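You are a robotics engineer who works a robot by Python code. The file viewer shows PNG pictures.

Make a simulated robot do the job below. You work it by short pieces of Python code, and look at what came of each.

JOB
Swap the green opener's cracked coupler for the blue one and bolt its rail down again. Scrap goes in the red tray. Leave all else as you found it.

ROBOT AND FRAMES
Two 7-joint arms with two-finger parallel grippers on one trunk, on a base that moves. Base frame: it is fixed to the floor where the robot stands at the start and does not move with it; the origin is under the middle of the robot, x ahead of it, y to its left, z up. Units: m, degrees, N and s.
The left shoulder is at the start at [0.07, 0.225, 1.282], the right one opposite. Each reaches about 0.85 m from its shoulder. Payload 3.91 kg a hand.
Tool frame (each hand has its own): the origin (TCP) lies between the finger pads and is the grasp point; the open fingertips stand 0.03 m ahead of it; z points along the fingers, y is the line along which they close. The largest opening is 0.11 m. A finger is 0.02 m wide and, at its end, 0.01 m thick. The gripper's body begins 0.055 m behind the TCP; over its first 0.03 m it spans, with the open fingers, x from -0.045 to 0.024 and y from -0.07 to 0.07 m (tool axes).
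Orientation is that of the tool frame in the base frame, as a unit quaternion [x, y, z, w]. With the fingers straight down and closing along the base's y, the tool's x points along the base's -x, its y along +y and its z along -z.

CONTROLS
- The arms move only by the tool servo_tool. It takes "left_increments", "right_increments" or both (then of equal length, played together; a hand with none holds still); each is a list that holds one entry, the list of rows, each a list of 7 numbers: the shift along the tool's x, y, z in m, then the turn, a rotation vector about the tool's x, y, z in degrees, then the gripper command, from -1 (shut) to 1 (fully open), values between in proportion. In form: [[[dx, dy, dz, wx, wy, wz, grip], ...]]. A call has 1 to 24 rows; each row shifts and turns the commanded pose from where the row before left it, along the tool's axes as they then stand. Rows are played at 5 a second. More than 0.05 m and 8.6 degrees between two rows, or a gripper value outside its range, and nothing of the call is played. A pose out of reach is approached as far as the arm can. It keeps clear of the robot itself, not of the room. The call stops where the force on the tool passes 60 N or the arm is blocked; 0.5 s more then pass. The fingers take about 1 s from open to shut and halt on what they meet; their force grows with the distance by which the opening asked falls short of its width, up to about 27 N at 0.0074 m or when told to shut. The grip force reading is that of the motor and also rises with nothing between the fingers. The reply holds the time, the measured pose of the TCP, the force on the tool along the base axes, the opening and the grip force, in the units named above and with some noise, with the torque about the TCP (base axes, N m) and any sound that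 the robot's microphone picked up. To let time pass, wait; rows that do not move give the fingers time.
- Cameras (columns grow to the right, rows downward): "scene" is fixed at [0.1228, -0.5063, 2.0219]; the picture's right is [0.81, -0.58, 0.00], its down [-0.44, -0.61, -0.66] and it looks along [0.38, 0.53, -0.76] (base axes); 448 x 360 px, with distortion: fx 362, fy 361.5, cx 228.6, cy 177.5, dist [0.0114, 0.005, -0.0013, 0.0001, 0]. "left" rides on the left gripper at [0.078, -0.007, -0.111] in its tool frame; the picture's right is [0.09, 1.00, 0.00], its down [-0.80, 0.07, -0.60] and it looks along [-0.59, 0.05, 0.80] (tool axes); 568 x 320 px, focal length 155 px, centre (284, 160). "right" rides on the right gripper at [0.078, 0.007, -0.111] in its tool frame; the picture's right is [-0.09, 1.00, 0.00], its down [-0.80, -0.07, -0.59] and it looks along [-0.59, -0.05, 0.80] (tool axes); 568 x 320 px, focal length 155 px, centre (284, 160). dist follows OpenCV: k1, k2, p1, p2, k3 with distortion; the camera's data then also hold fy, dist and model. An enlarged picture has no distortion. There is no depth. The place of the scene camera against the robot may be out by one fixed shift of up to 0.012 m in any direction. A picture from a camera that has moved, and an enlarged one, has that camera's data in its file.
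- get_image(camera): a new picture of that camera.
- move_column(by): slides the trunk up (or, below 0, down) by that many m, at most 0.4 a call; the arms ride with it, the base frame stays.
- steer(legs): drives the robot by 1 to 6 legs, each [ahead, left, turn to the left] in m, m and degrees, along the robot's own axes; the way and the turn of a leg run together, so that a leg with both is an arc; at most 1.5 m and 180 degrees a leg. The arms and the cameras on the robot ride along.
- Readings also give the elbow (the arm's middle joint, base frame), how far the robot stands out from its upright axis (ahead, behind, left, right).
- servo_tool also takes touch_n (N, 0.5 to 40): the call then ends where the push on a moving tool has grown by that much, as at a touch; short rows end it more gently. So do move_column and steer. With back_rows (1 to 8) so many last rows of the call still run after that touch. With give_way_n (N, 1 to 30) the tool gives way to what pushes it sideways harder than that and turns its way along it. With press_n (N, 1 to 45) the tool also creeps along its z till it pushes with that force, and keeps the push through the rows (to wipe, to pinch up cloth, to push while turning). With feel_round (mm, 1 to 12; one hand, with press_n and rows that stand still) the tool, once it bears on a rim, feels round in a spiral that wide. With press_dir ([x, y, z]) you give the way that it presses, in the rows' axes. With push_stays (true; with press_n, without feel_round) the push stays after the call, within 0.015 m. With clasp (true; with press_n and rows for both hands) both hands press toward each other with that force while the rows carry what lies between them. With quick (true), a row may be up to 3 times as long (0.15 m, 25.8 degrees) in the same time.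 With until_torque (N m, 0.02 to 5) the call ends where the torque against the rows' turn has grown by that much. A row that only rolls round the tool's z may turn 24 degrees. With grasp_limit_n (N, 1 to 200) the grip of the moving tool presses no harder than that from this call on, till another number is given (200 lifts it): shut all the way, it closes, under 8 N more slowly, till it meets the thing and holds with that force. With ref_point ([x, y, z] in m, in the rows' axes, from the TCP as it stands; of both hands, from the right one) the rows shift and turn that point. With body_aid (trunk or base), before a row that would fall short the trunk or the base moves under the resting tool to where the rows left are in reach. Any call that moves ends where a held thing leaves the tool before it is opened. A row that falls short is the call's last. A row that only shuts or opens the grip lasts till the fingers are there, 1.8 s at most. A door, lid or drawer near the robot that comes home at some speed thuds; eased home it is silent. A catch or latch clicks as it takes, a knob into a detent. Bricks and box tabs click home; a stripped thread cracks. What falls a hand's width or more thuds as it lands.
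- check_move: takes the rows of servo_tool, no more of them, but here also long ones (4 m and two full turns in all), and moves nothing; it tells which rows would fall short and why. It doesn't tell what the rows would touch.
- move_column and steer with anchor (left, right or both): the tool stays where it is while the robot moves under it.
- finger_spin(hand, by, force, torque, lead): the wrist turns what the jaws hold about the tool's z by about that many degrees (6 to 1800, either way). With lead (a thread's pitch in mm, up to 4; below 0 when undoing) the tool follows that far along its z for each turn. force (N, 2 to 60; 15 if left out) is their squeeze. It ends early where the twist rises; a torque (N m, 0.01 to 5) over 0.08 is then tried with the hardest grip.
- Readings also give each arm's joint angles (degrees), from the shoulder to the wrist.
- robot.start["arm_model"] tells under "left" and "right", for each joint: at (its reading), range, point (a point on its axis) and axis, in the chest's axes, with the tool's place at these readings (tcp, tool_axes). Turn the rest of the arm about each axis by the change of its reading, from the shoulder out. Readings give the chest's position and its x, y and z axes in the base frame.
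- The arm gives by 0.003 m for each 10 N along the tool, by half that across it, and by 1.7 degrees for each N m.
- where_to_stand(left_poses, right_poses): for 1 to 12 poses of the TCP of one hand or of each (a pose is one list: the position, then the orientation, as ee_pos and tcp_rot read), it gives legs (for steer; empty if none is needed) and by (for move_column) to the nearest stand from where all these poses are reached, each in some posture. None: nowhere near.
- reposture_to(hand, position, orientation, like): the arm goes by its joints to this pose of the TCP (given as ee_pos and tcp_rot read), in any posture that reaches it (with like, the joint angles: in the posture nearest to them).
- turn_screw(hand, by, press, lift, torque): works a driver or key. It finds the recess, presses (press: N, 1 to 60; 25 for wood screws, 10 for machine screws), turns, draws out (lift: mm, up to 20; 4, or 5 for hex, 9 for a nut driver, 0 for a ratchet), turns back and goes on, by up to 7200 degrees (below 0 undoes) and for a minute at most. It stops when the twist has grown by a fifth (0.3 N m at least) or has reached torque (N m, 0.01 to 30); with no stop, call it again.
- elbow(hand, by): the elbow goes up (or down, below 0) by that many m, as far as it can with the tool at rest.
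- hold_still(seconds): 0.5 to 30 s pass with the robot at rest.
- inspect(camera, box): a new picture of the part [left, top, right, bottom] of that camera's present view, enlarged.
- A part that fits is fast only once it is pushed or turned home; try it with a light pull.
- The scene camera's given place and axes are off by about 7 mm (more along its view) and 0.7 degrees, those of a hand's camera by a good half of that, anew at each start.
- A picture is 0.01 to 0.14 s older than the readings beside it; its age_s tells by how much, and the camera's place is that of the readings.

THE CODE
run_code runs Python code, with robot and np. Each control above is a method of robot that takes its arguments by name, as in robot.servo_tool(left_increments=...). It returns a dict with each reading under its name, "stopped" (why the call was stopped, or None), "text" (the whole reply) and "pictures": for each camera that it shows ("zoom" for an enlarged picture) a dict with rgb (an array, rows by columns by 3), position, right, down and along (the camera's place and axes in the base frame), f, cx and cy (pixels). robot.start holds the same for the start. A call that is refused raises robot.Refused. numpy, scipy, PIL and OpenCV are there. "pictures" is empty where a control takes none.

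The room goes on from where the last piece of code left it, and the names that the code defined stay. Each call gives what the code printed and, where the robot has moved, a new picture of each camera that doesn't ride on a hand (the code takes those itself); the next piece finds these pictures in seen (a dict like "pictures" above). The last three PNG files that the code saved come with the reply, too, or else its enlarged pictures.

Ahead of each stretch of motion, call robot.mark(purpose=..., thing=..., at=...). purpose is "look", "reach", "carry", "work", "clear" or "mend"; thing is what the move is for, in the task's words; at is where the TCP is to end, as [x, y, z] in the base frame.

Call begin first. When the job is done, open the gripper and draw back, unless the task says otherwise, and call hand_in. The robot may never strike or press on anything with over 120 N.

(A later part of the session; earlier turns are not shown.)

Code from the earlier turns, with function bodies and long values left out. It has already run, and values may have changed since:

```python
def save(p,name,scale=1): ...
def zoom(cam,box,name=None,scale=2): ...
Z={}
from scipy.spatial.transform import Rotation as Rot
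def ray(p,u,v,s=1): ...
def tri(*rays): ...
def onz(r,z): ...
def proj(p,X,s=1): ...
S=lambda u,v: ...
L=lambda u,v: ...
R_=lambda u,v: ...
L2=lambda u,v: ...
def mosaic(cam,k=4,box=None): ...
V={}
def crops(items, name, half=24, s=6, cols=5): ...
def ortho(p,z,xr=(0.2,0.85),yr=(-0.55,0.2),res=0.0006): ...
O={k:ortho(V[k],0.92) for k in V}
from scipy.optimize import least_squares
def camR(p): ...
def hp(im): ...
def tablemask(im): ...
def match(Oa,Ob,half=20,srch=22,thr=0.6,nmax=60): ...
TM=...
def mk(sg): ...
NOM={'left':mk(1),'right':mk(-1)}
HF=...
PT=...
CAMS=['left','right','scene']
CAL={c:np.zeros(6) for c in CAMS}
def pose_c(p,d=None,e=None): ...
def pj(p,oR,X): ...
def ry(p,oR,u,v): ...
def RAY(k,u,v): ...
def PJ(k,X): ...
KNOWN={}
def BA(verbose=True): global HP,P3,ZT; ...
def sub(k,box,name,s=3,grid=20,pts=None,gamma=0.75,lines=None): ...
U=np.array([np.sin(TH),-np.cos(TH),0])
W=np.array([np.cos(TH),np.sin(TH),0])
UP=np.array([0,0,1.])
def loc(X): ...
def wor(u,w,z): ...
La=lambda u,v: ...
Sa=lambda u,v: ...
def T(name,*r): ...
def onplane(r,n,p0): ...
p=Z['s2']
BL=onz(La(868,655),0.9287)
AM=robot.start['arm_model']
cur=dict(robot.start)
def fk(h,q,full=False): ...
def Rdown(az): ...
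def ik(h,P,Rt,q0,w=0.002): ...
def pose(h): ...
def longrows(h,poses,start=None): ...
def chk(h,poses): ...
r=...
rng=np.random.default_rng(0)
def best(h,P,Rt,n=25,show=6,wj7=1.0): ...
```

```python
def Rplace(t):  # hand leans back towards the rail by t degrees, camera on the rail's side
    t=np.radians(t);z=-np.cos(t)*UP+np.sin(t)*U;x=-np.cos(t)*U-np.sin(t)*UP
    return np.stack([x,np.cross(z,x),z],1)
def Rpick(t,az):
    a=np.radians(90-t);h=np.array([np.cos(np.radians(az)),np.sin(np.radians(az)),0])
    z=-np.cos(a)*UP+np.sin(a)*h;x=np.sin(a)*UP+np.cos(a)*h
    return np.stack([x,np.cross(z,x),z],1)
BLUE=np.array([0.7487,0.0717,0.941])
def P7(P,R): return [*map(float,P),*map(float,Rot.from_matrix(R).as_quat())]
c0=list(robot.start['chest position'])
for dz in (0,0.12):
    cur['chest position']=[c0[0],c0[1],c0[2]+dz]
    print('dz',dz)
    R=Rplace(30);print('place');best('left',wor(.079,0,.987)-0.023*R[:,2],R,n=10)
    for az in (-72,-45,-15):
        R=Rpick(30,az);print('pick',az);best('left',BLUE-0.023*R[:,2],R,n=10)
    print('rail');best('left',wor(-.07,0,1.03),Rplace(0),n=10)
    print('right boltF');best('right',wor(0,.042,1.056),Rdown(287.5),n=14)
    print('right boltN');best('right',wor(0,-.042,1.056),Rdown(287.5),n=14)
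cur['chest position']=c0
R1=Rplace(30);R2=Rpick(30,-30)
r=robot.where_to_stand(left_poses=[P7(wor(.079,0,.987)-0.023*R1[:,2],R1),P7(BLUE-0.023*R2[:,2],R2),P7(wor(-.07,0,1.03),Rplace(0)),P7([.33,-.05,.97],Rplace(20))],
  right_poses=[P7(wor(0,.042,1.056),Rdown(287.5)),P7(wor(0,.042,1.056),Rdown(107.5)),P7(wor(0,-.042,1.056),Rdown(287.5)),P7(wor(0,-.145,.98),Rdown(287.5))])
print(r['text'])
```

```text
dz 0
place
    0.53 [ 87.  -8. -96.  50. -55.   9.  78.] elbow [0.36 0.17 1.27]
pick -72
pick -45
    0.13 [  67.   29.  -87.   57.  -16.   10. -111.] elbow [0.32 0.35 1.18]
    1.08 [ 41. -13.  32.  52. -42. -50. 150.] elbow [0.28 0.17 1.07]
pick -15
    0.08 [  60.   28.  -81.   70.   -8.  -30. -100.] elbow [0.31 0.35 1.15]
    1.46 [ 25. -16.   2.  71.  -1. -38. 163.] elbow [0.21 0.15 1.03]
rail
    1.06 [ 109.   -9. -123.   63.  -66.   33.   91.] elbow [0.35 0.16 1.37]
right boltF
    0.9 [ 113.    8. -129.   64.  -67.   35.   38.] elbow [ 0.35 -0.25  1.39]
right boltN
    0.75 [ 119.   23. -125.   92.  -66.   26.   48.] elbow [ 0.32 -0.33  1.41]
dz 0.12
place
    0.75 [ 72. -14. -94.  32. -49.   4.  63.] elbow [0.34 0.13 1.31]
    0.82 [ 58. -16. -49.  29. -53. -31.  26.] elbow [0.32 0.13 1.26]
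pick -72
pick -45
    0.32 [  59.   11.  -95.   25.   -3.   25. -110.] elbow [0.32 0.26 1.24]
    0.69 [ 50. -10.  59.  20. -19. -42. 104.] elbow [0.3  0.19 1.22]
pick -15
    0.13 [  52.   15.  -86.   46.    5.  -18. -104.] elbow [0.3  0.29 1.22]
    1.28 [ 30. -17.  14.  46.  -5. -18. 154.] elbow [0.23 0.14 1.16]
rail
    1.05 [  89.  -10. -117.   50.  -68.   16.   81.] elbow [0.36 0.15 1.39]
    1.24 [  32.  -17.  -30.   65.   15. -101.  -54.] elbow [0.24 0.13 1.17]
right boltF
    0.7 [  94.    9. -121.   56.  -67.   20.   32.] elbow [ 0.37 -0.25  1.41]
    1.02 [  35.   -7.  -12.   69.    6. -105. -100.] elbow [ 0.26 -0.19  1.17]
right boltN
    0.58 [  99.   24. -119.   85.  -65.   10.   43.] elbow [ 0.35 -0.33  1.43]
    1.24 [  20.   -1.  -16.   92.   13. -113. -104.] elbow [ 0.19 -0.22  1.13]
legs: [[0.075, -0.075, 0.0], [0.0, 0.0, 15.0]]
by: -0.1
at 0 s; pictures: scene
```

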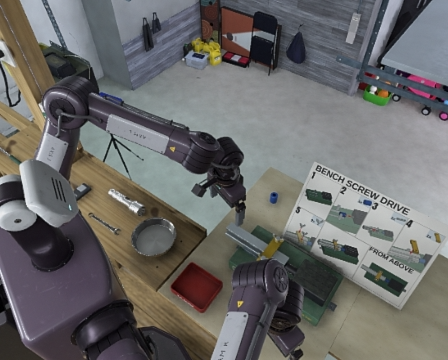

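```python
FL=np.diag([-1,-1,1.])
wait=(np.array([0.47,0.17,1.17]),Rdown(200))
def Rrail(t): return Rplace(t)@FL
for t in (0,15,30):
    R=Rrail(t);print('rail',t);chk('left',[wait,(wor(-.06,0,1.008)-0.023*R[:,2],R)])
for t in (20,30,40):
    R=Rrail(t);print('pull',t);chk('left',[wait,(wor(.079,0,.987)-0.023*R[:,2],R)])
for t in (25,30,35):
    R=Rplace(t);R2=Rpick(t,-20);print('pick/place',t)
    chk('left',[wait,(np.array([.5,.1,1.1]),Rrail(30)),(BLUE-0.023*R2[:,2],R2),(np.array([.65,0,1.1]),R2@Rot.from_euler('z',-90,degrees=True).as_matrix()),(wor(.079,0,.987)-0.023*R[:,2],R)])
for t in (0,20,30):
    R=Rrail(t);print('tray',t);chk('left',[wait,(np.array([.34,-.04,.945])-0.023*R[:,2],R)])
T('blue lid corner',RAY('L0',185,140),RAY('R0',615,388))
print(onz(RAY('R0',625,425),0.5),onz(RAY('R0',625,425),0.7))
```

```text
rail 0
left hand would fall short: row 1 (row 1: joint 3, 7 at its end (1 is at the shoulder); short by 0.034 m and 3.0 degrees; another posture of the arm reaches the last pose; with body_aid the robot looks for a place from which the rows are in reach)
rail 15
left hand would fall short: row 1 (row 1: joint 3, 7 at its end (1 is at the shoulder); short by 0.034 m and 3.0 degrees; another posture of the arm reaches the last pose; with body_aid the robot looks for a place from which the rows are in reach)
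rail 30
left hand would fall short: row 1 (row 1: joint 3, 7 at its end (1 is at the shoulder); short by 0.034 m and 3.0 degrees; another posture of the arm reaches the last pose; with body_aid the robot looks for a place from which the rows are in reach)
pull 20
left hand would fall short: row 1 (row 1: joint 3, 7 at its end (1 is at the shoulder); short by 0.034 m and 3.0 degrees; another posture of the arm reaches the last pose; with body_aid the robot looks for a place from which the rows are in reach)
pull 30
left hand would fall short: row 1 (row 1: joint 3, 7 at its end (1 is at the shoulder); short by 0.034 m and 3.0 degrees; another posture of the arm reaches the last pose; with body_aid the robot looks for a place from which the rows are in reach)
pull 40
left hand would fall short: row 1 (row 1: joint 3, 7 at its end (1 is at the shoulder); short by 0.034 m and 3.0 degrees; another posture of the arm reaches the last pose; with body_aid the robot looks for a place from which the rows are in reach)
pick/place 25
left hand would fall short: row 1 (row 1: joint 3, 7 at its end (1 is at the shoulder); short by 0.034 m and 3.0 degrees; another posture of the arm reaches the last pose; with body_aid the robot looks for a place from which the rows are in reach)
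pick/place 30
left hand would fall short: row 1 (row 1: joint 3, 7 at its end (1 is at the shoulder); short by 0.034 m and 3.0 degrees; another posture of the arm reaches the last pose; with body_aid the robot looks for a place from which the rows are in reach)
pick/place 35
left hand would fall short: row 1 (row 1: joint 3, 7 at its end (1 is at the shoulder); short by 0.034 m and 3.0 degrees; another posture of the arm reaches the last pose; with body_aid the robot looks for a place from which the rows are in reach)
tray 0
left hand would fall short: row 1 (row 1: joint 3, 7 at its end (1 is at the shoulder); short by 0.034 m and 3.0 degrees; another posture of the arm reaches the last pose; with body_aid the robot looks for a place from which the rows are in reach)
tray 20
left hand would fall short: row 1 (row 1: joint 3, 7 at its end (1 is at the shoulder); short by 0.034 m and 3.0 degrees; another posture of the arm reaches the last pose; with body_aid the robot looks for a place from which the rows are in reach)
tray 30
left hand would fall short: row 1 (row 1: joint 3, 7 at its end (1 is at the shoulder); short by 0.034 m and 3.0 degrees; another posture of the arm reaches the last pose; with body_aid the robot looks for a place from which the rows are in reach)
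blue lid corner [ 0.4386 -0.9942  0.5182] loc [ 0.797  -0.3799  0.5182] [13.2, 13.2]
[ 0.4733 -1.0156  0.5   ] [ 0.426  -0.8472  0.7   ]
at 0 s; pictures: scene
```

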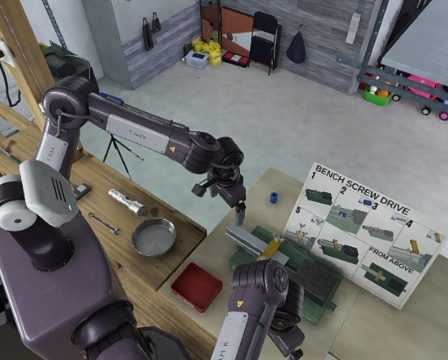

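```python
from scipy.spatial.transform import Slerp
from scipy.interpolate import PchipInterpolator
GR={'left':1.0,'right':1.0}
def g_of(op): return float(np.clip(op/0.055-1,-1,1))
def upd(r,show=None):
    for k,v in r.items():
        if k!='pictures': cur[k]=v
    for h in (show or []):
        p,R=pose(h);F=np.array(cur[h+'_ft_force']);M=np.array(cur[h+'_moment'])
        print(f"t={cur['time']} {h} loc",loc(p),'az %.1f'%np.degrees(np.arctan2(R[1,0],R[0,0])),'z(uw)',np.degrees(np.arcsin([R[:,2]@U,R[:,2]@W])).round(1),'F(uwz)',np.array([F@U,F@W,F[2]]).round(1),'M',np.array([M@U,M@W,M[2]]).round(2),'op',cur[h+'_opening'],'gf',cur[h+'_grip_force'],'q',np.round(cur[h+'_joint angles']))
    ex={k:v for k,v in r.items() if k not in robot.start}
    if r.get('stopped') or ex: print('  STOP:',r.get('stopped'),ex)
    return r
def rows_from(p,R,poses,grips):
    rows=[]
    for (P,Rt),g in zip(poses,grips):
        rows.append([*map(float,R.T@(P-p)),*map(float,np.degrees(Rot.from_matrix(R.T@Rt).as_rotvec())),float(g)]);p,R=P,Rt
    return rows
def plan(h,wps,grip=None,v=0.035,w=8.0,start=None,ease=True,gspan=(0,0)):
    """smooth path through waypoints [(P,R),..]; v, w: top step a row"""
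    p,R=pose(h) if start is None else start
    Ps=np.array([p]+[np.array(a[0],float) for a in wps]);Rs=[R]+[a[1] for a in wps]
    seg=[max(np.linalg.norm(Ps[i+1]-Ps[i])/v,np.degrees(Rot.from_matrix(Rs[i].T@Rs[i+1]).magnitude())/w,1e-3) for i in range(len(wps))]
    s=np.concatenate([[0],np.cumsum(seg)])
    fp=PchipInterpolator(s,Ps);fr=Slerp(s,Rot.from_matrix(Rs))
    ss=np.linspace(0,s[-1],400);PP=fp(ss);RR=fr(ss)
    c=np.concatenate([[0],np.cumsum(np.maximum(np.linalg.norm(np.diff(PP,axis=0),axis=1)/v,np.degrees((RR[:-1].inv()*RR[1:]).magnitude())/w)+1e-9)])
    n=1
    while True:
        sp=np.array([min(1,(i+1)/2.5,(n-i)/3) if ease else 1 for i in range(n)])
        if sp.sum()>=c[-1]: break
        n+=1
    tt=np.clip(np.interp(np.cumsum(sp)/sp.sum()*c[-1],c,ss),0,s[-1])
    g0=GR[h];g1=g0 if grip is None else grip
    gs=[g0 if (i/n)<gspan[0] else g1 for i in range(n)]
    return rows_from(p,R,[(fp(t),fr(t).as_matrix()) for t in tt],gs)
def play(h,rows,quiet=False,**kw):
    n=int(np.ceil(len(rows)/24));k=int(np.ceil(len(rows)/n))
    for i in range(0,len(rows),k):
        r=robot.servo_tool(**{h+'_increments':[rows[i:i+k]]},**kw)
        last=(i+k>=len(rows)) or r.get('stopped')
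        upd(r,[h] if last and not quiet else None)
        GR[h]=rows[i:i+k][-1][6]
        if r.get('stopped'): break
    return r
def go(h,wps,grip=None,v=0.035,w=8.0,still=0,gspan=(0,0),start=None,ease=True,**kw):
    rows=plan(h,wps,grip,v,w,gspan=gspan,start=start,ease=ease);rows+=[[0,0,0,0,0,0,rows[-1][6]]]*still
    return play(h,rows,**kw)
def test(h,wps,**kw):
    rows=plan(h,wps,**kw)
    if len(rows)>24: rows=longrows(h,wps)
    print(len(rows),robot.check_move(**{h+'_increments':[rows]})['text'])
def snap(h,key,k=4,box=(142,40,426,200)):
    V[key]=mosaic(h,k,list(box))
    if h!='scene': V[key]['tcp']=pose(h)
    return V[key]
LW=(wor(-.25,0,1.14),Rrail(20))
test('left',[LW])
qs=best('right',wor(0,-.042,1.14),Rdown(287.5),n=14)
q0=np.array(cur['right_joint angles'])
for t in np.linspace(0,1,9):
    P,R,pts=fk('right',q0+(qs[0]-q0)*t,True);print(P,R[:,2],pts[3],pts[5])
```

```text
16 every row is in reach
    0.94 [ 132.   21. -129.   91.  -68.   38.   47.] elbow [ 0.29 -0.32  1.46]
[ 0.3514 -0.3453  1.1963] [ 0.0016 -0.0004 -1.    ] [ 0.0835 -0.4689  1.4561] [ 0.3511 -0.3453  1.3863]
[ 0.3596 -0.3607  1.1773] [ 0.0782  0.272  -0.9591] [ 0.0551 -0.504   1.3914] [ 0.3447 -0.4124  1.3595]
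[ 0.3806 -0.3387  1.1503] [ 0.11    0.5126 -0.8516] [ 0.0644 -0.5222  1.3231] [ 0.3597 -0.4361  1.312 ]
[ 0.4095 -0.2833  1.1305] [ 0.0619  0.6799 -0.7307] [ 0.1076 -0.5225  1.2709] [ 0.3977 -0.4125  1.2693]
[ 0.4333 -0.2092  1.1226] [-0.0535  0.7468 -0.6629] [ 0.1716 -0.5055  1.2499] [ 0.4434 -0.3511  1.2485]
[ 0.4453 -0.138   1.1194] [-0.1787  0.7022 -0.6892] [ 0.2379 -0.4732  1.2663] [ 0.4792 -0.2714  1.2504]
[ 0.4535 -0.0926  1.1132] [-0.2392  0.5495 -0.8006] [ 0.2878 -0.4284  1.316 ] [ 0.4989 -0.1971  1.2653]
[ 0.4758 -0.0896  1.1109] [-0.1804  0.3056 -0.9349] [ 0.3078 -0.3747  1.3869] [ 0.51   -0.1477  1.2885]
[ 0.5211 -0.1324  1.14  ] [ 0.  0. -1.] [ 0.292  -0.3155  1.4624] [ 0.5211 -0.1325  1.33  ]
at 0 s; pictures: scene
```

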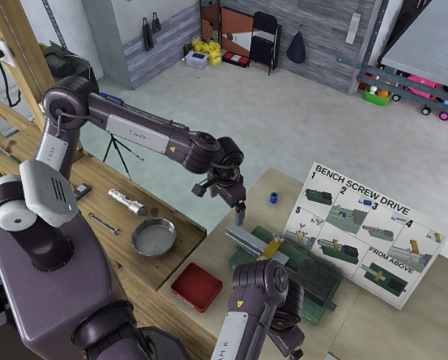

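```python
robot.mark(purpose='reach',thing='rail',at=list(map(float,LW[0])))
go('left',[LW],grip=g_of(0.055))
tgt=wor(0,-.042,1.135)
robot.mark(purpose='reach',thing='near wing bolt of the rail',at=list(map(float,wor(0,-.042,1.056))))
r=robot.reposture_to(hand='right',position=list(map(float,tgt)),orientation=list(map(float,Rot.from_matrix(Rdown(287.5)).as_quat())),like=list(map(float,qs[0])))
upd(r,['left','right']);print(r['text'])
snap('right','R1',4,(100,10,468,200))
save(V['R1'],'a.png')
```

```text
t=4.3 left loc [-0.2526 -0.0009  1.1423] az -72.6 z(uw) [19.9 -0.1] F(uwz) [-0.   0.2  0.5] M [-0.02 -0.03  0.03] op 0.0552 gf 0.2 q [ 134.   43. -125.  111.  -54.   29.  -90.]
  STOP: None {"left joints allow a turn about the tool's z of": [90.0, -270.0]}
t=9.9 left loc [-0.2532  0.0016  1.1419] az -72.6 z(uw) [19.9 -0.1] F(uwz) [0.3 0.  0.3] M [-0.01 -0.02 -0.03] op 0.0552 gf 0.2 q [ 134.   43. -125.  111.  -54.   29.  -90.]
t=9.9 right loc [ 0.0007 -0.0411  1.1355] az -72.4 z(uw) [ 0.1 -0.1] F(uwz) [ 0.3 -0.6 -0.2] M [ 0.02 -0.01 -0.01] op 0.1101 gf 0.0 q [ 130.   22. -126.   92.  -70.   35.   47.]
time: 9.9
left_ee_pos: [0.4866, 0.1222, 1.1419]
left_tcp_rot: [0.794, -0.583, 0.139, 0.103]
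left_ft_force: [0.1, -0.3, 0.3]
left_moment: [-0.02, 0.0, -0.03]
left_opening: 0.0552
left_grip_force: 0.2
left_joint angles: [133.7, 42.7, -124.7, 111.1, -53.7, 29.2, -89.5]
left_elbow: [0.2445, 0.4186, 1.4328]
right_ee_pos: [0.5222, -0.1328, 1.1355]
right_tcp_rot: [0.807, -0.591, 0.0, 0.001]
right_ft_force: [-0.5, -0.5, -0.2]
right_moment: [0.0, -0.02, -0.01]
right_opening: 0.1101
right_grip_force: 0.0
right_joint angles: [129.8, 22.4, -125.9, 92.2, -70.1, 35.4, 46.9]
right_elbow: [0.2968, -0.3264, 1.4542]
trunk travel left (down, up): [-0.777, 0.163]
robot x, y, heading: [-0.0049, 0.0005, -0.2]
stands out: [0.592, 0.265, 0.495, 0.402]
chest position: [0.0052, 0.0011, 1.2807]
chest axes: [[1.0, 0.0, -0.0043], [0.0, 1.0, -0.0004], [0.0043, 0.0004, 1.0]]
at 10 s; pictures: scene, a.png
```

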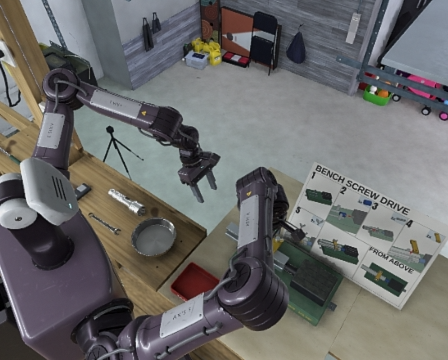

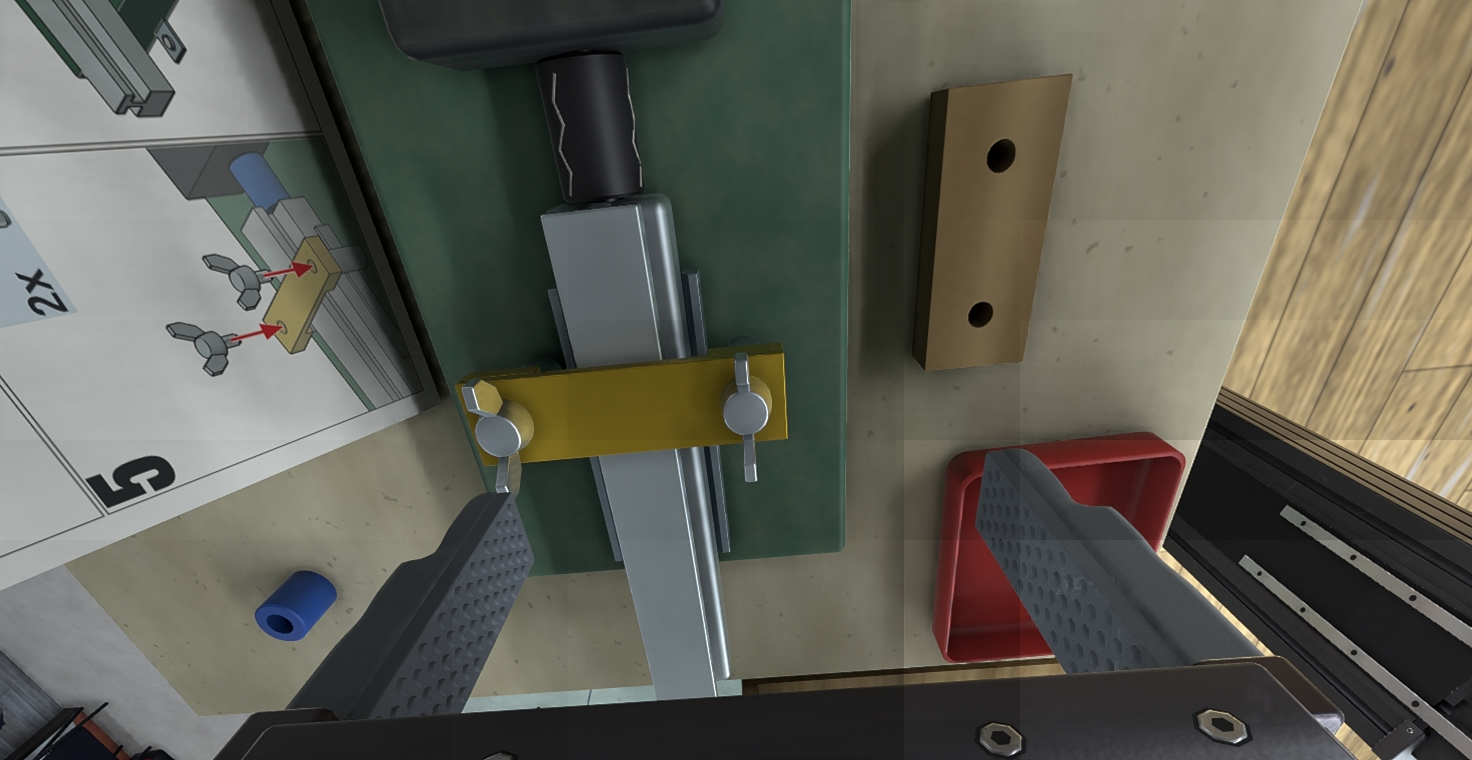

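```python
for n in ['hole1','hole2','blkA','blkB','blkC','blkD','boltN','boltF']: print(n,PJ('R1',P3[n]))
add={'hole1':(980.5,314.3),'hole2':(1001,155.7),'blkA':(1023,361.3),'blkB':(1073,73.5),'blkC':(948,89),'blkD':(925.5,369.7),'boltN':(746,413),'boltF':(497.7,436.5)}
crops([('R1',*v) for v in add.values()]+[('R1',279.5,622.5),('S0',570,225)],'a.png',half=28,s=5,cols=5)
O['R1']=ortho(V['R1'],0.92)
for a,b in (('R1','R0'),('R1','L0'),('R1','S0')):
    m=match(O[a],O[b],srch=30,thr=0.75);print(a,b,len(m));print(np.array([o[2:] for o in m[:5]]).round(1))
    TM+=[(a,o[0],b,o[1]) for o in m]
```

```text
hole1 [978.1264 313.3921]
hole2 [998.7405 153.8427]
blkA [1019.1368  360.7212]
blkB [1070.478   72.049]
blkC [945.873   86.6948]
blkD [921.2522 369.8272]
boltN [741.7666 412.567 ]
boltF [491.7744 435.4083]
R1 R0 10
[[  0.9 282.  661.  -28.3  -4.9]
 [  0.9 270.  744.  -28.7  -4.8]
 [  0.9 307.  737.  -28.2  -4.8]
 [  0.9 762.  818.  -28.7  -5.5]
 [  0.9 326.  724.  -28.3  -4.9]]
R1 L0 15
[[  0.9 340.  249.   -5.6  10.3]
 [  0.9 333.  271.   -5.7   9.8]
 [  0.9 375.  292.   -7.2   7.8]
 [  0.9 681.  804.  -24.1 -11.2]
 [  0.9 298.  190.   -3.5  13.1]]
R1 S0 14
[[  1.  333.  271.   -4.2   1.2]
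 [  0.9 340.  249.   -4.3   1.5]
 [  0.9 298.  190.   -3.6   3. ]
 [  0.9 270.  744.   -3.1  -8.8]
 [  0.9 385.  286.   -4.2   1.3]]
at 10 s; pictures: a.png
```

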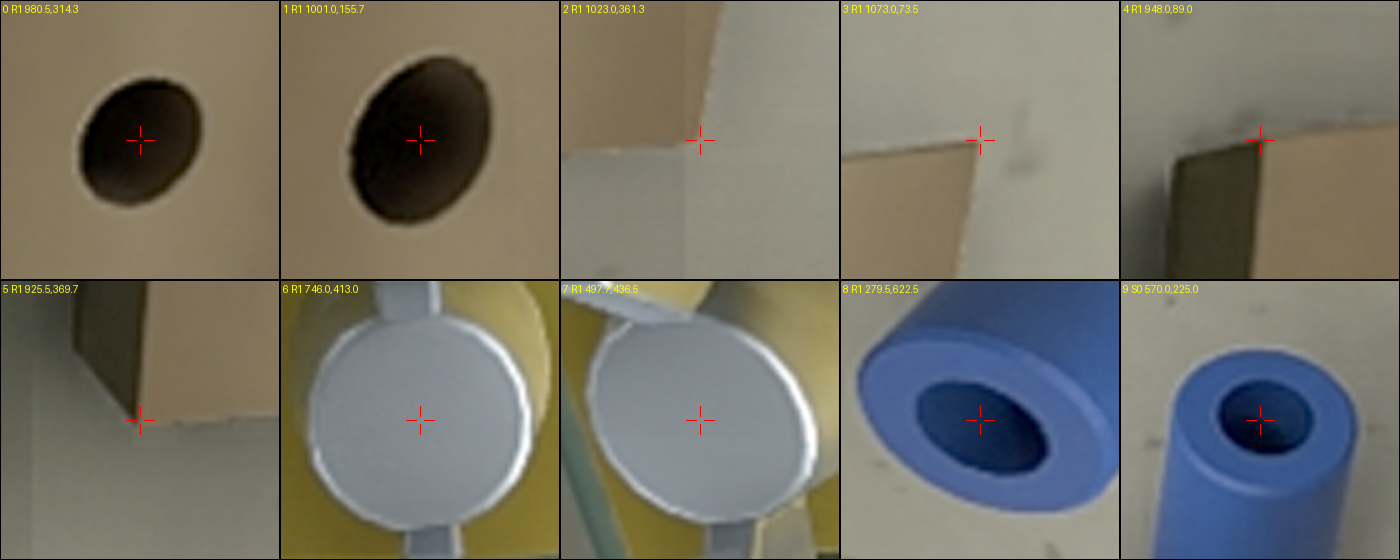

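```python
add={'hole1':(980.5,314.6),'hole2':(1001,155.7),'blkA':(1022.7,361.7),'blkB':(1072.7,74),'blkC':(948.3,89),'blkD':(925.0,370.5),'boltN':(745.9,413.2),'boltF':(497.9,436.3)}
for n,v in add.items(): PT[n].append(('R1',*v))
PT['bluetop']=[('R1',279.8,624),('S0',571,224.4)]
PT['railMn'].append(('R1',636.5,204))
PT['railMf']=[('R1',540.5,215.5),('S0',320+982/3,340+598/3)]
PT['strapN+']=[('R1',783,352.5),('L0',760+314/3,380+191/3)]
PT['strapN-']=[('R1',787.5,437.5),('L0',760+478/3,380+154/3)]
BA()
for n in P3: print(n,loc(P3[n]))
sub('R1',[440,20,840,500],'a.png',2.5)
```

```text
left [-3.7  1.9 -5.5] [-0.19  0.01 -0.34] sd [0.2 0.5 0.6] [0.09 0.08 0.05]
right [-2.1  0.1 11.9] [-0.13 -0.17  0.15] sd [0.1 0.5 0.6] [0.08 0.06 0.04]
scene [-2.1 -6.6 15.8] [-0.41  0.16  0.06] sd [1.3 1.2 1.2] [0.05 0.07 0.05]
L0 [-0.44 -0.17 -0.05] [ 0.07 -0.04  0.01]
R0 [-0.18  0.21 -0.44] [-0.01  0.13  0.02]
R1 [ 0.61 -0.06  0.49] [0.03 0.03 0.01]
table 0.923188191773939 0.0008832358021686421 hand [ 0.0231 -0.0632  0.0249  0.0453  0.0095  0.0299]
hole1 [ 0.4229 -0.1655  0.949 ] [0.3 0.3 1. ] [0.1, 0.2, 0.2]
hole2 [ 0.4398 -0.2187  0.949 ] [0.3 0.3 1. ] [0.3, 0.1, 0.2]
blkA [ 0.3957 -0.1511  0.9484] [0.3 0.3 1. ] [0.6, 0.5, 0.7]
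blkB [ 0.4257 -0.2459  0.9487] [0.3 0.3 1. ] [0.3, 0.2, 0.2]
blkC [ 0.4671 -0.2328  0.9486] [0.3 0.3 1. ] [0.5, 0.3, 0.3]
blkD [ 0.4372 -0.1382  0.9487] [0.3 0.3 1. ] [0.7, 0.7, 0.6]
railEn [0.4985 0.0275 1.0179] [0.4 0.5 1. ] [0.4, 0.3, 0.4]
railEf [0.5259 0.0364 1.0184] [0.5 0.5 1. ] [0.7, 0.9, 0.6]
railMn [ 0.5644 -0.181   1.0182] [0.3 0.3 1. ] [0.4, 0.3, 0.3]
boltN [ 0.5203 -0.1327  1.0368] [0.3 0.3 0.9] [0.4, 0.4, 0.0]
boltF [ 0.6001 -0.1071  1.0361] [0.4 0.4 1. ] [0.3, 0.2, 0.2]
tabcorner [ 0.3784 -0.4695  0.9227] [0.5 0.7 1.1] [0.4, 0.5]
sheetBR [ 0.7861 -0.467   0.9291] [0.9 0.7 1.1] [0.5, 0.4]
bluetop [0.748  0.0718 0.9581] [1.4 1.5 2. ] [0.1, 0.1]
railMf [ 0.5922 -0.1721  1.0182] [0.7 0.4 2.1] [0.1, 0.3]
strapN+ [ 0.5117 -0.1506  1.0242] [0.3 0.3 1. ] [0.0, 0.1]
strapN- [ 0.5027 -0.1224  1.0236] [0.3 0.3 1. ] [0.5, 0.6]
hand res 1.1 table med 0.28
hole1 [ 0.002  -0.1456  0.949 ]
hole2 [ 0.0579 -0.1455  0.949 ]
blkA [-0.0199 -0.1673  0.9484]
blkB [ 0.0795 -0.1672  0.9487]
blkC [ 0.0794 -0.1237  0.9486]
blkD [-0.0198 -0.1237  0.9487]
railEn [-0.1594 -0.0155  1.0179]
railEf [-0.1596  0.0133  1.0184]
railMn [ 0.0594 -0.0154  1.0182]
boltN [-0.     -0.0429  1.0368]
boltF [-0.0004  0.041   1.0361]
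tabcorner [ 0.2785 -0.2795  0.9227]
sheetBR [0.3987 0.1101 0.9291]
bluetop [-0.1266  0.2358  0.9581]
railMf [0.0592 0.0138 1.0182]
strapN+ [ 0.0145 -0.0565  1.0242]
strapN- [-0.0151 -0.0566  1.0236]
at 10 s; pictures: a.png
```

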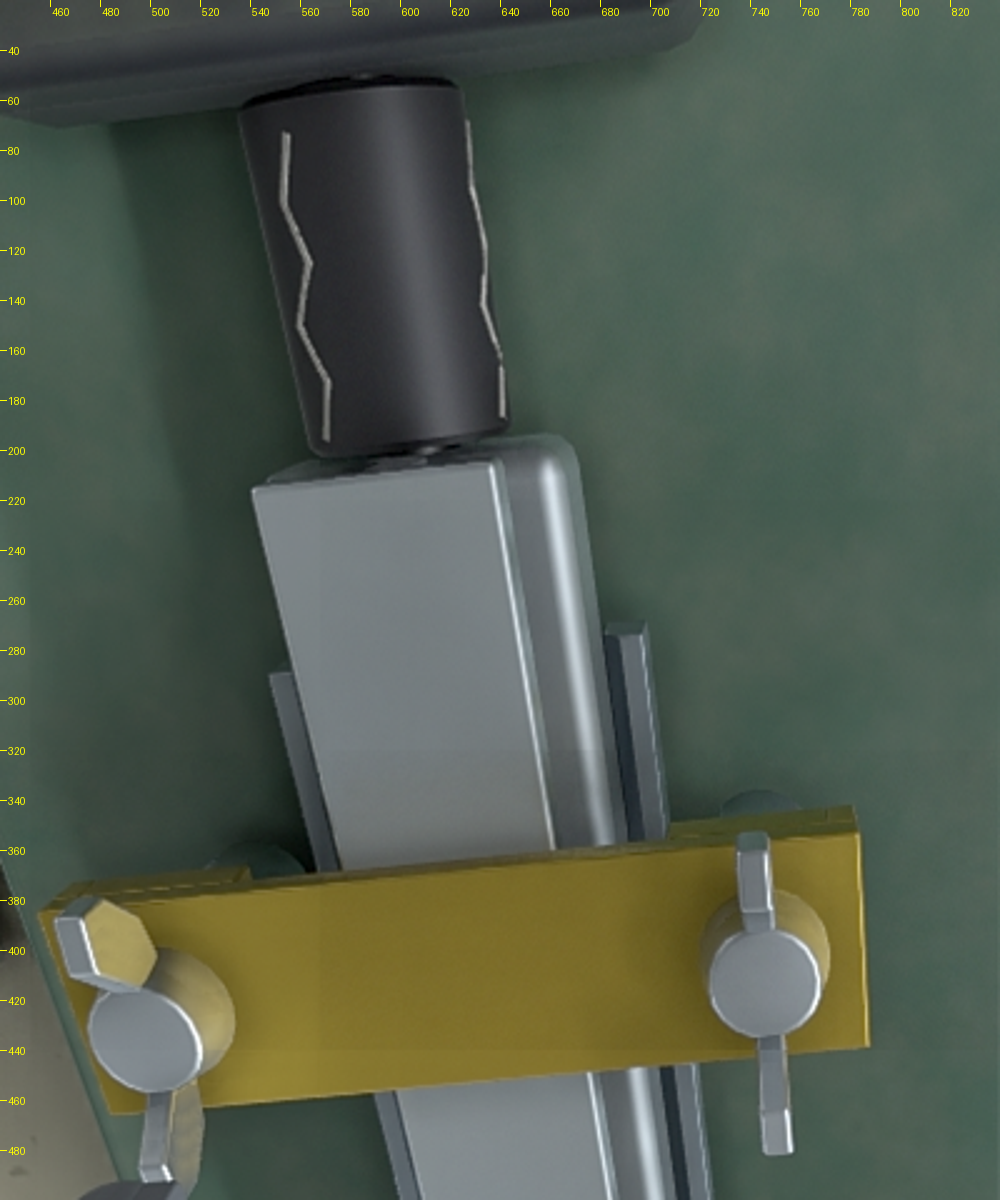

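```python
ORG=(P3['boltN']+P3['boltF'])/2;ORG[2]=0
RB=Rdown(287.5)
OPN=g_of(0.056)
go('right',[(wor(0,-.042,1.058),RB)],grip=OPN,v=0.02)
snap('right','R2',4,(213,60,355,200))
P,R=pose('right')
sub('R2',[0,0,568,560],'a.png',2,pts=[P3['boltN'],P3['strapN+'],P3['strapN-']]+[P+R@np.array([a,b,.03]) for a in(-.0095,.0095) for b in (-cur['right_opening']/2,cur['right_opening']/2)])
```

```text
t=11.5 right loc [-0.0003 -0.043   1.0576] az -72.4 z(uw) [-0.  -0.2] F(uwz) [ 0.4 -0.2 -0.9] M [ 0.04 -0.01 -0.01] op 0.0566 gf 0.0 q [ 121.   23. -127.   94.  -65.   26.   50.]
  STOP: None {"right joints allow a turn about the tool's z of": [130.0, -230.0]}
at 11 s; pictures: scene, a.png
```

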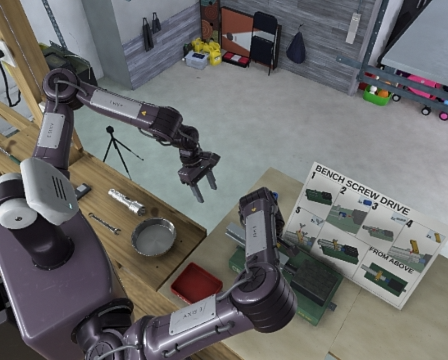

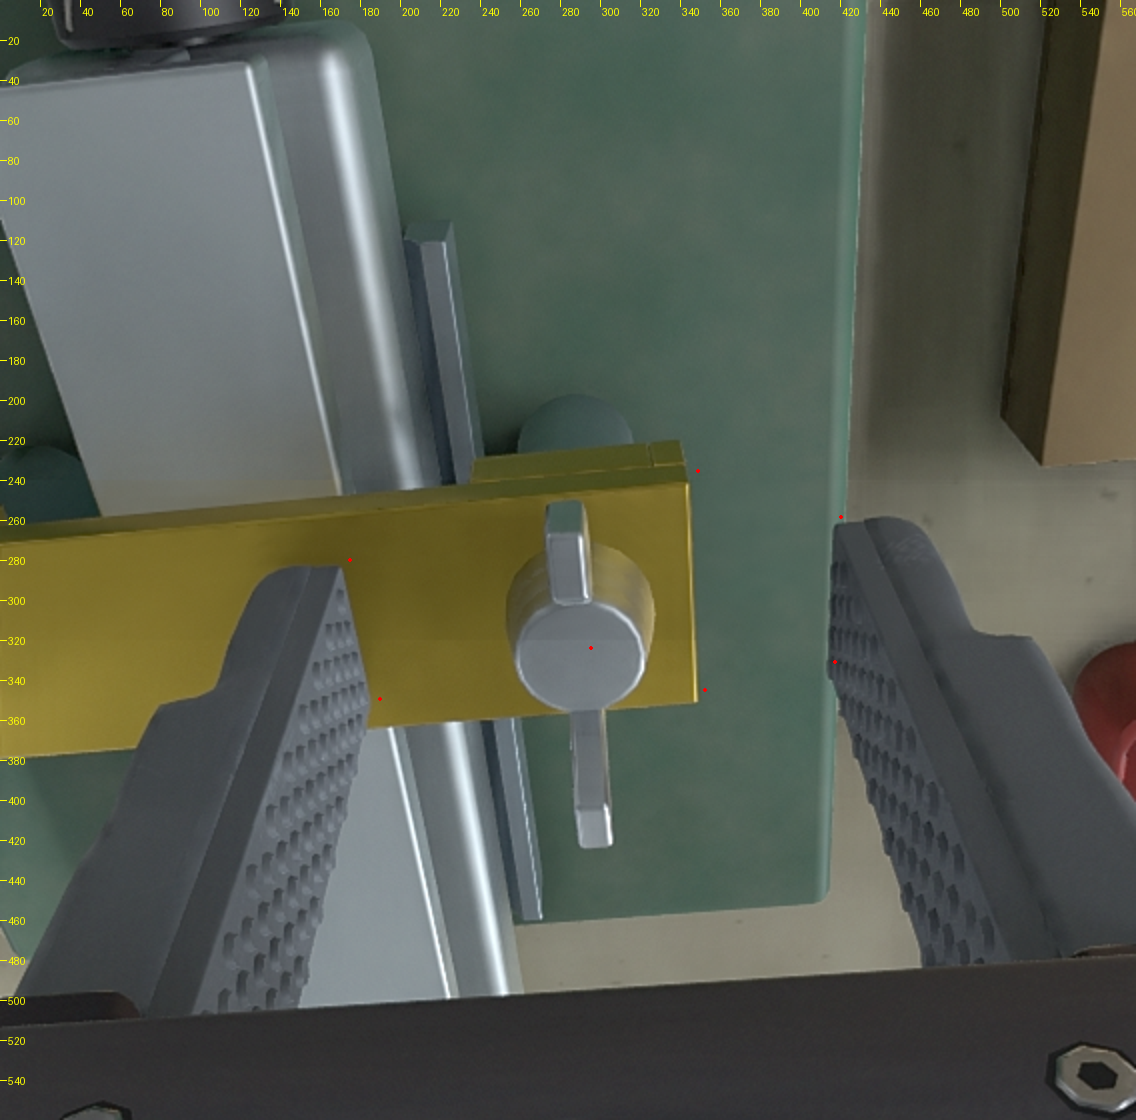

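```python
for k in('L0','R0','R1','R2'):
    P,R=V[k]['tcp'];print(k,R.T@(V[k]['position']-P),np.degrees(Rot.from_matrix(NOM[V[k]['cam']][1].T@R.T@camR(V[k])).as_rotvec()))
print(V['R2']['position'])
for i in range(2):
    r=upd(robot.hold_still(seconds=0.5),['right'])
    for h in('left','right'):
        p=robot.get_image(camera=h)['pictures'][h];P,R=pose(h)
        print(h,p['position'],R.T@(p['position']-P),np.degrees(Rot.from_matrix(NOM[h][1].T@R.T@camR(p)).as_rotvec()))
```

```text
L0 [ 0.078  -0.0056 -0.1125] [ 0.0184 -0.0771  0.1128]
R0 [ 0.0782  0.0067 -0.1131] [-0.0234 -0.1435 -0.0818]
R1 [ 0.0781  0.0086 -0.11  ] [-0.1064 -0.0634  0.1183]
R2 [ 0.0774  0.0053 -0.1118] [-0.0556  0.0764  0.1125]
[ 0.5377 -0.2078  1.1694]
t=12.0 right loc [-0.0003 -0.0429  1.0577] az -72.4 z(uw) [-0.  -0.2] F(uwz) [-0.   0.5  0.3] M [-0.03 -0.02  0.01] op 0.0566 gf 0.1 q [ 121.   23. -127.   94.  -65.   26.   50.]
  STOP: None {'left_mean force': [-0.28, -0.25, -0.33], 'right_mean force': [-0.04, -0.26, -0.06]}
left [0.5029 0.0904 1.274 ] [ 0.0782 -0.0057 -0.1122] [ 0.0605  0.1033 -0.2292]
right [ 0.5377 -0.2079  1.1695] [ 0.0774  0.0054 -0.1118] [-0.0869  0.0591  0.1078]
t=12.5 right loc [-0.0003 -0.0429  1.0578] az -72.4 z(uw) [-0.  -0.2] F(uwz) [-0.1  0.8  0.2] M [-0.02  0.05  0.01] op 0.0566 gf 0.1 q [ 121.   23. -127.   94.  -65.   26.   50.]
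  STOP: None {'left_mean force': [-0.27, 0.06, 0.26], 'right_mean force': [0.13, 0.22, 0.09]}
left [0.5029 0.0903 1.274 ] [ 0.0782 -0.0057 -0.1123] [ 0.0503  0.1042 -0.2242]
right [ 0.5377 -0.2079  1.1695] [ 0.0774  0.0054 -0.1117] [-0.0887  0.0534  0.1061]
at 12 s; pictures: scene
```

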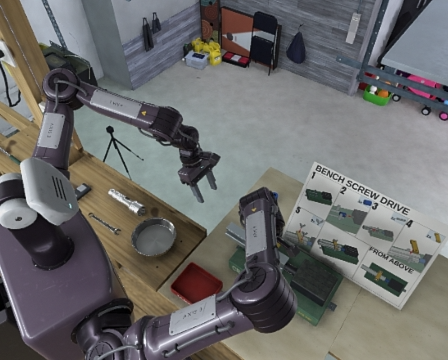

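```python
import inspect as _i
NOM['left']=(np.array([.078,-.007,-.111]),NOM['left'][1]);NOM['right']=(np.array([.078,.007,-.111]),NOM['right'][1])
SE=(0.001,0.0025)
def BA(verbose=True):
    global ZT,P3,HP
    hv=[k for k in V if V[k]['cam']!='scene' and (any(k in (t[0],t[2]) for t in TM) or any(o[0]==k for n in PT for o in PT[n]))]
    names=list(PT)
    x0=np.concatenate([CAL[c] for c in CAMS]+[[0.923,0.023,-0.063,0.025,0.045,0.0095,0.03]]+[np.zeros(6*len(hv))]+[tri(*[RAY(*o) for o in PT[n]])[0] for n in names])
    groups={}
    for a,pa,b,pb in TM: groups.setdefault((a,b),[]).append((*pa,*pb))
    groups={k:np.array(v,float) for k,v in groups.items()}
    used=hv+[k for k in V if V[k]['cam']=='scene']
    def res(x,parts=False):
        D={c:x[6*i:6*i+6] for i,c in enumerate(CAMS)}
        zt,sx,sz,ya,yb,fw,fz=x[18:25]
        E={k:x[25+6*i:31+6*i] for i,k in enumerate(hv)}
        X=x[25+6*len(hv):].reshape(-1,3)
        PO={k:pose_c(V[k],D[V[k]['cam']],E.get(k)) for k in used}
        r1=[]
        for c in CAMS:
            s=(0.008,0.012) if c=='scene' else (0.005,0.007)
            r1+=[D[c][:3]/s[0],D[c][3:]/s[1]]
        for k in hv: r1+=[E[k][:3]/SE[0],E[k][3:]/SE[1]]
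        r1+=[[(fz-0.03)/0.0002,(fw-0.01)/0.002]]
        r2=[]
        for h,k in (('left','L0'),('right','R0')):
            oR=(NOM[h][0]+NOM[h][1]@D[h][:3],NOM[h][1]@Rot.from_rotvec(D[h][3:]).as_matrix())
            r2.append(((pj(V[k],oR,np.array([[sx,y,sz] for y in(-yb,-ya,ya,yb)]))-HF[h]['scr'])/0.5).ravel())
            r2.append(((pj(V[k],oR,np.array([[fw,-.055,fz],[-fw,-.055,fz],[fw,.055,fz],[-fw,.055,fz]]))-HF[h]['tip'])/1.0).ravel())
        r3=[]
        for (a,b),g in groups.items():
            p=V[a];d=np.stack([(g[:,0]-p['cx'])/p['f'],(g[:,1]-p['cy'])/p['f'],np.ones(len(g))],1)@PO[a][1].T
            Xs=PO[a][0]+d*((zt-PO[a][0][2])/d[:,2])[:,None]
            r3.append(((pj(V[b],PO[b],Xs)-g[:,2:])/0.5).ravel())
        r4=[]
        for i,n in enumerate(names):
            for k,u,v in PT[n]: r4.append((pj(V[k],PO[k],X[i])[0]-(u,v))/0.7)
            if n in KNOWN: r1.append((X[i]-KNOWN[n][0])/KNOWN[n][1])
        rs=[np.concatenate(r) for r in (r1,r2,r3,r4)]
        if parts: return rs
        rs[2]=np.sign(rs[2])*np.sqrt(2*np.log1p(rs[2]**2/2))
        return np.concatenate(rs)
    s=least_squares(res,x0,x_scale=0.001,max_nfev=60)
    x=s.x;sd=np.sqrt(np.diag(np.linalg.pinv(s.jac.T@s.jac)))
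    for i,c in enumerate(CAMS):
        CAL[c]=x[6*i:6*i+6]
        print(c,(x[6*i:6*i+3]*1000).round(1),np.degrees(x[6*i+3:6*i+6]).round(2),'sd',(sd[6*i:6*i+3]*1000).round(1))
    ZT=x[18];HP=x[19:25]
    for i,k in enumerate(hv):
        V[k]['e']=x[25+6*i:31+6*i];print(k,(V[k]['e'][:3]*1000).round(2),np.degrees(V[k]['e'][3:]).round(2))
    P3={n:x[25+6*len(hv):].reshape(-1,3)[i] for i,n in enumerate(names)}
    print('table',ZT)
    if verbose:
        for i,n in enumerate(names): print(n,loc(P3[n]),[round(float(np.linalg.norm(PJ(k,P3[n])-(u,v))),1) for k,u,v in PT[n]])
def cam_in_tool(h): return NOM[h][0]+NOM[h][1]@CAL[h][:3],NOM[h][1]@Rot.from_rotvec(CAL[h][3:]).as_matrix()
def true_tcp(k):
    p=V[k];o,Rc=pose_c(p);ot,Rt=cam_in_tool(p['cam']);R=Rc@Rt.T;return o-R@ot,R
def TRAY(k,u,v): return ry(V[k],cam_in_tool(V[k]['cam']),u,v)   # ray in the tool frame
def desc(P,R): return f"loc {loc(P)} az {np.degrees(np.arctan2(R[1,0],R[0,0])):.2f} z(uw) {np.degrees(np.arcsin([R[:,2]@U,R[:,2]@W])).round(2)}"
PT['boltN'].append(('R2',290,327.3));PT['strapN+'].append(('R2',344.3,240.7));PT['strapN-'].append(('R2',348.7,350.5));PT['railMn'].append(('R2',125.5,30));PT['blkD'].append(('R2',520.5,232.7))
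PT['guideN+']=[('R1',440+643/2.5,20+633/2.5),('R2',222.5,120.5)]
PT['guideN-']=[('R2',271.5,459),('R1',729.5,551.5),('S0',412,491.7)]
BA()
ORG=(P3['boltN']+P3['boltF'])/2;ORG[2]=0
for k in('L0','R0','R1','R2'): print(k,desc(*true_tcp(k)),'| read',desc(*V[k]['tcp']))
print(loc(P3['boltN']))
```

```text
left [-3.3  2.7 -6.3] [-0.19  0.03 -0.35] sd [0.3 0.3 0.3]
right [-2.5  0.9 11. ] [-0.12 -0.16  0.15] sd [0.1 0.3 0.3]
scene [-2.7 -7.6 13. ] [-0.37  0.19  0.04] sd [1.5 1.3 2.5]
L0 [-0.37  0.1   0.4 ] [ 0.09 -0.08  0.02]
R0 [-0.45  0.5  -0.58] [0.01 0.04 0.02]
R1 [1.1  0.14 0.74] [0.02 0.02 0.02]
R2 [-0.37 -0.94 -0.48] [-0.06 -0.04  0.01]
table 0.9236263560212953
hole1 [ 0.002  -0.1441  0.9495] [0.1, 0.1, 0.2]
hole2 [ 0.058  -0.144   0.9494] [0.3, 0.0, 0.2]
blkA [-0.0201 -0.1658  0.9488] [0.6, 0.5, 0.7]
blkB [ 0.0797 -0.1657  0.9492] [0.2, 0.2, 0.2]
blkC [ 0.0796 -0.1221  0.9491] [0.4, 0.4, 0.3]
blkD [-0.0199 -0.1222  0.9491] [0.7, 0.7, 0.6, 0.1]
railEn [-0.1599 -0.0137  1.0187] [0.4, 0.3, 0.5]
railEf [-0.1601  0.0151  1.0193] [0.7, 0.9, 0.5]
railMn [ 0.0594 -0.0135  1.0188] [0.3, 0.4, 0.3, 0.3]
boltN [-0.0001 -0.0409  1.0372] [0.7, 0.4, 0.6, 0.5]
boltF [-0.0005  0.043   1.0369] [0.1, 0.1, 0.0]
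tabcorner [ 0.279  -0.2782  0.9231] [0.4, 0.4]
sheetBR [0.3996 0.1124 0.9296] [0.5, 0.4]
bluetop [-0.1271  0.2385  0.9586] [0.1, 0.1]
railMf [0.0593 0.016  1.0186] [0.0, 0.1]
strapN+ [ 0.0145 -0.0547  1.0249] [0.1, 0.2, 0.1]
strapN- [-0.0153 -0.0549  1.0247] [0.7, 0.4, 0.4]
guideN+ [ 0.0353 -0.0271  0.9907] [0.2, 0.1]
guideN- [-0.0849 -0.0271  0.9864] [0.3, 0.6, 0.8]
L0 loc [-0.1305 -0.0541  1.2216] az -180.00 z(uw) [-0.07  0.08] | read loc [-0.1292 -0.0541  1.2197] az -179.89 z(uw) [0. 0.]
R0 loc [ 0.1555 -0.2651  1.1963] az -180.00 z(uw) [-0.08 -0.  ] | read loc [ 0.1555 -0.2644  1.1948] az 180.00 z(uw) [-0.22  0.07]
R1 loc [ 0.0013 -0.0416  1.1354] az -72.55 z(uw) [-0.07 -0.12] | read loc [ 0.0012 -0.0412  1.1355] az -72.43 z(uw) [ 0.07 -0.09]
R2 loc [-0.     -0.0432  1.058 ] az -72.47 z(uw) [-0.03 -0.27] | read loc [-0.     -0.0441  1.0576] az -72.43 z(uw) [-0.02 -0.16]
[ 0.0002 -0.042   1.0372]
at 12 s; pictures: none, as the robot has not moved
```

```python
def row(h,d=(0,0,0),g=None,rot=(0,0,0)):
    # d, rot in the opener's axes (u,w,z)
    R=pose(h)[1];B=np.stack([U,W,UP],1)
    return [*map(float,R.T@(B@np.array(d,float))),*map(float,R.T@(B@np.array(rot,float))),float(GR[h] if g is None else g)]
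def still(h,n=1,g=None): return [[0,0,0,0,0,0,float(GR[h] if g is None else g)]]*n
def roll(h,deg,g=None,step=24):
    n=int(np.ceil(abs(deg)/step));return [[0,0,0,0,0,float(deg/n),float(GR[h] if g is None else g)]]*n
def upd(r,show=None):
    for k in [k for k in cur if 'mean force' in k]: del cur[k]
    for k,v in r.items():
        if k!='pictures': cur[k]=v
    for h in (show or []):
        p,R=pose(h);F=Fl(h);M=np.array(cur[h+'_moment'])
        print(f"t={cur['time']} {h[0]}",loc(p),'az %.1f'%np.degrees(np.arctan2(R[1,0],R[0,0])),np.degrees(np.arcsin([R[:,2]@U,R[:,2]@W])).round(1),'Fm' if h+'_mean force' in cur else 'F',F.round(1),'M',np.array([M@U,M@W,M[2]]).round(2),'op',cur[h+'_opening'],'gf',cur[h+'_grip_force'],'q7',round(cur[h+'_joint angles'][6]))
    ex={k:v for k,v in r.items() if k not in robot.start and 'mean force' not in k and 'joints allow' not in k}
    if r.get('stopped') or ex: print('  STOP:',r.get('stopped'),ex)
    return r
def Fl(h):
    F=np.array(cur.get(h+'_mean force',cur[h+'_ft_force']));return np.array([F@U,F@W,F[2]])
r=play('right',[row('right',(0,.0013,-.001),g=g_of(0.024))]+still('right',1,-1)+still('right',2,-1))
snap('right','t',4,(213,100,355,180));sub('t',[120,0,460,320],'a.png',3)
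```

```text
t=14.1 r [-0.0012 -0.0437  1.0572] az -72.3 [-0.3  0.2] Fm [-0.8  1.2  2.3] M [ 0.02 -0.02  0.  ] op 0.0161 gf 26.6 q7 50
at 14 s; pictures: scene, a.png
```

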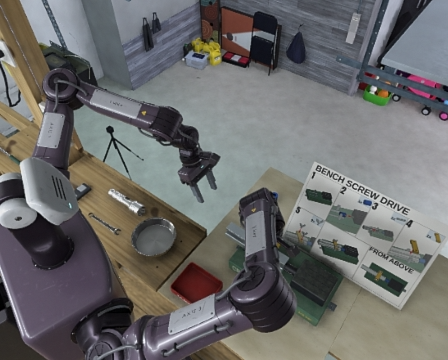

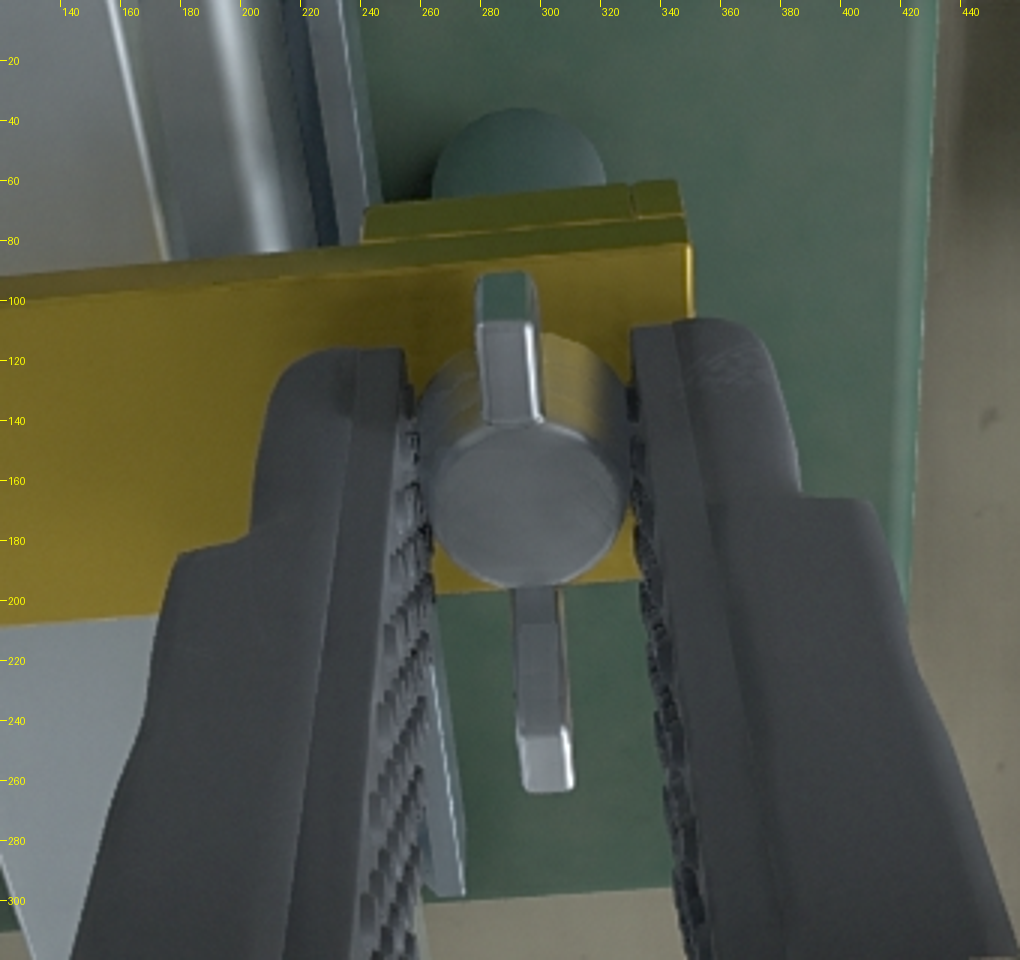

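```python
robot.mark(purpose='work',thing='near wing bolt of the rail',at=list(map(float,wor(0,-.042,1.057))))
r=play('right',roll('right',-36,step=9))
snap('right','t',4,(213,100,355,180));sub('t',[120,0,460,320],'a.png',2)
```

```text
t=15.3 r [-0.001  -0.0442  1.0573] az -36.5 [-0.3 -0.1] F [ 1.  -0.5  2.1] M [ 0.05  0.06 -0.07] op 0.0161 gf 26.7 q7 14
at 15 s; pictures: scene, a.png
```

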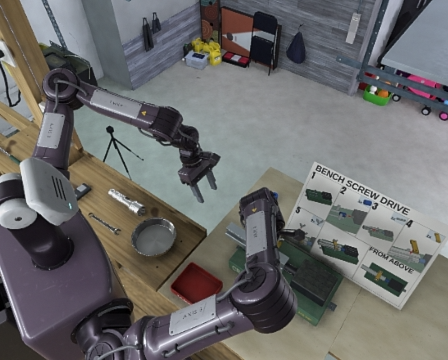

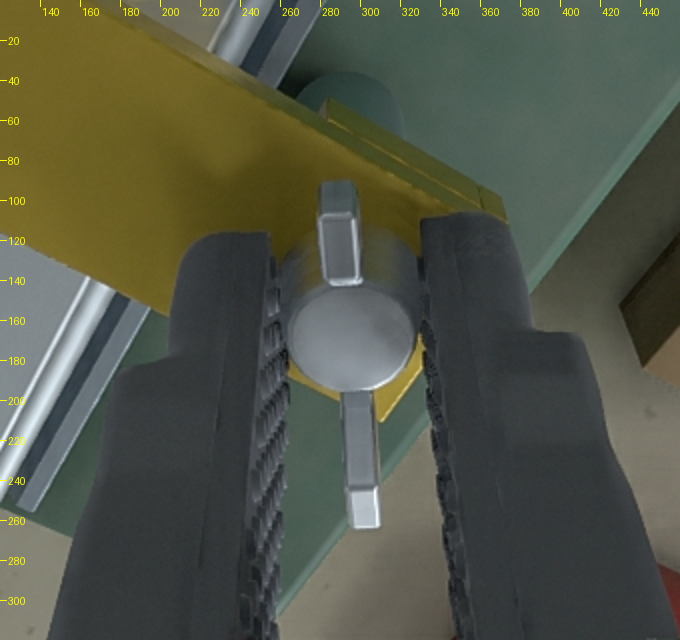

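```python
r=play('right',roll('right',-144)+still('right',2))
snap('right','R3',4,(142,40,426,200));sub('R3',[0,0,1136,640],'a.png',1.3,grid=50,pts=list(P3.values()))
```

```text
t=17.0 r [ 0.001  -0.0411  1.057 ] az 107.6 [0.2 0.1] Fm [ 3.4 -0.2  5.1] M [ 0.   -0.09 -0.08] op 0.0161 gf 26.7 q7 -130
at 17 s; pictures: scene, a.png
```

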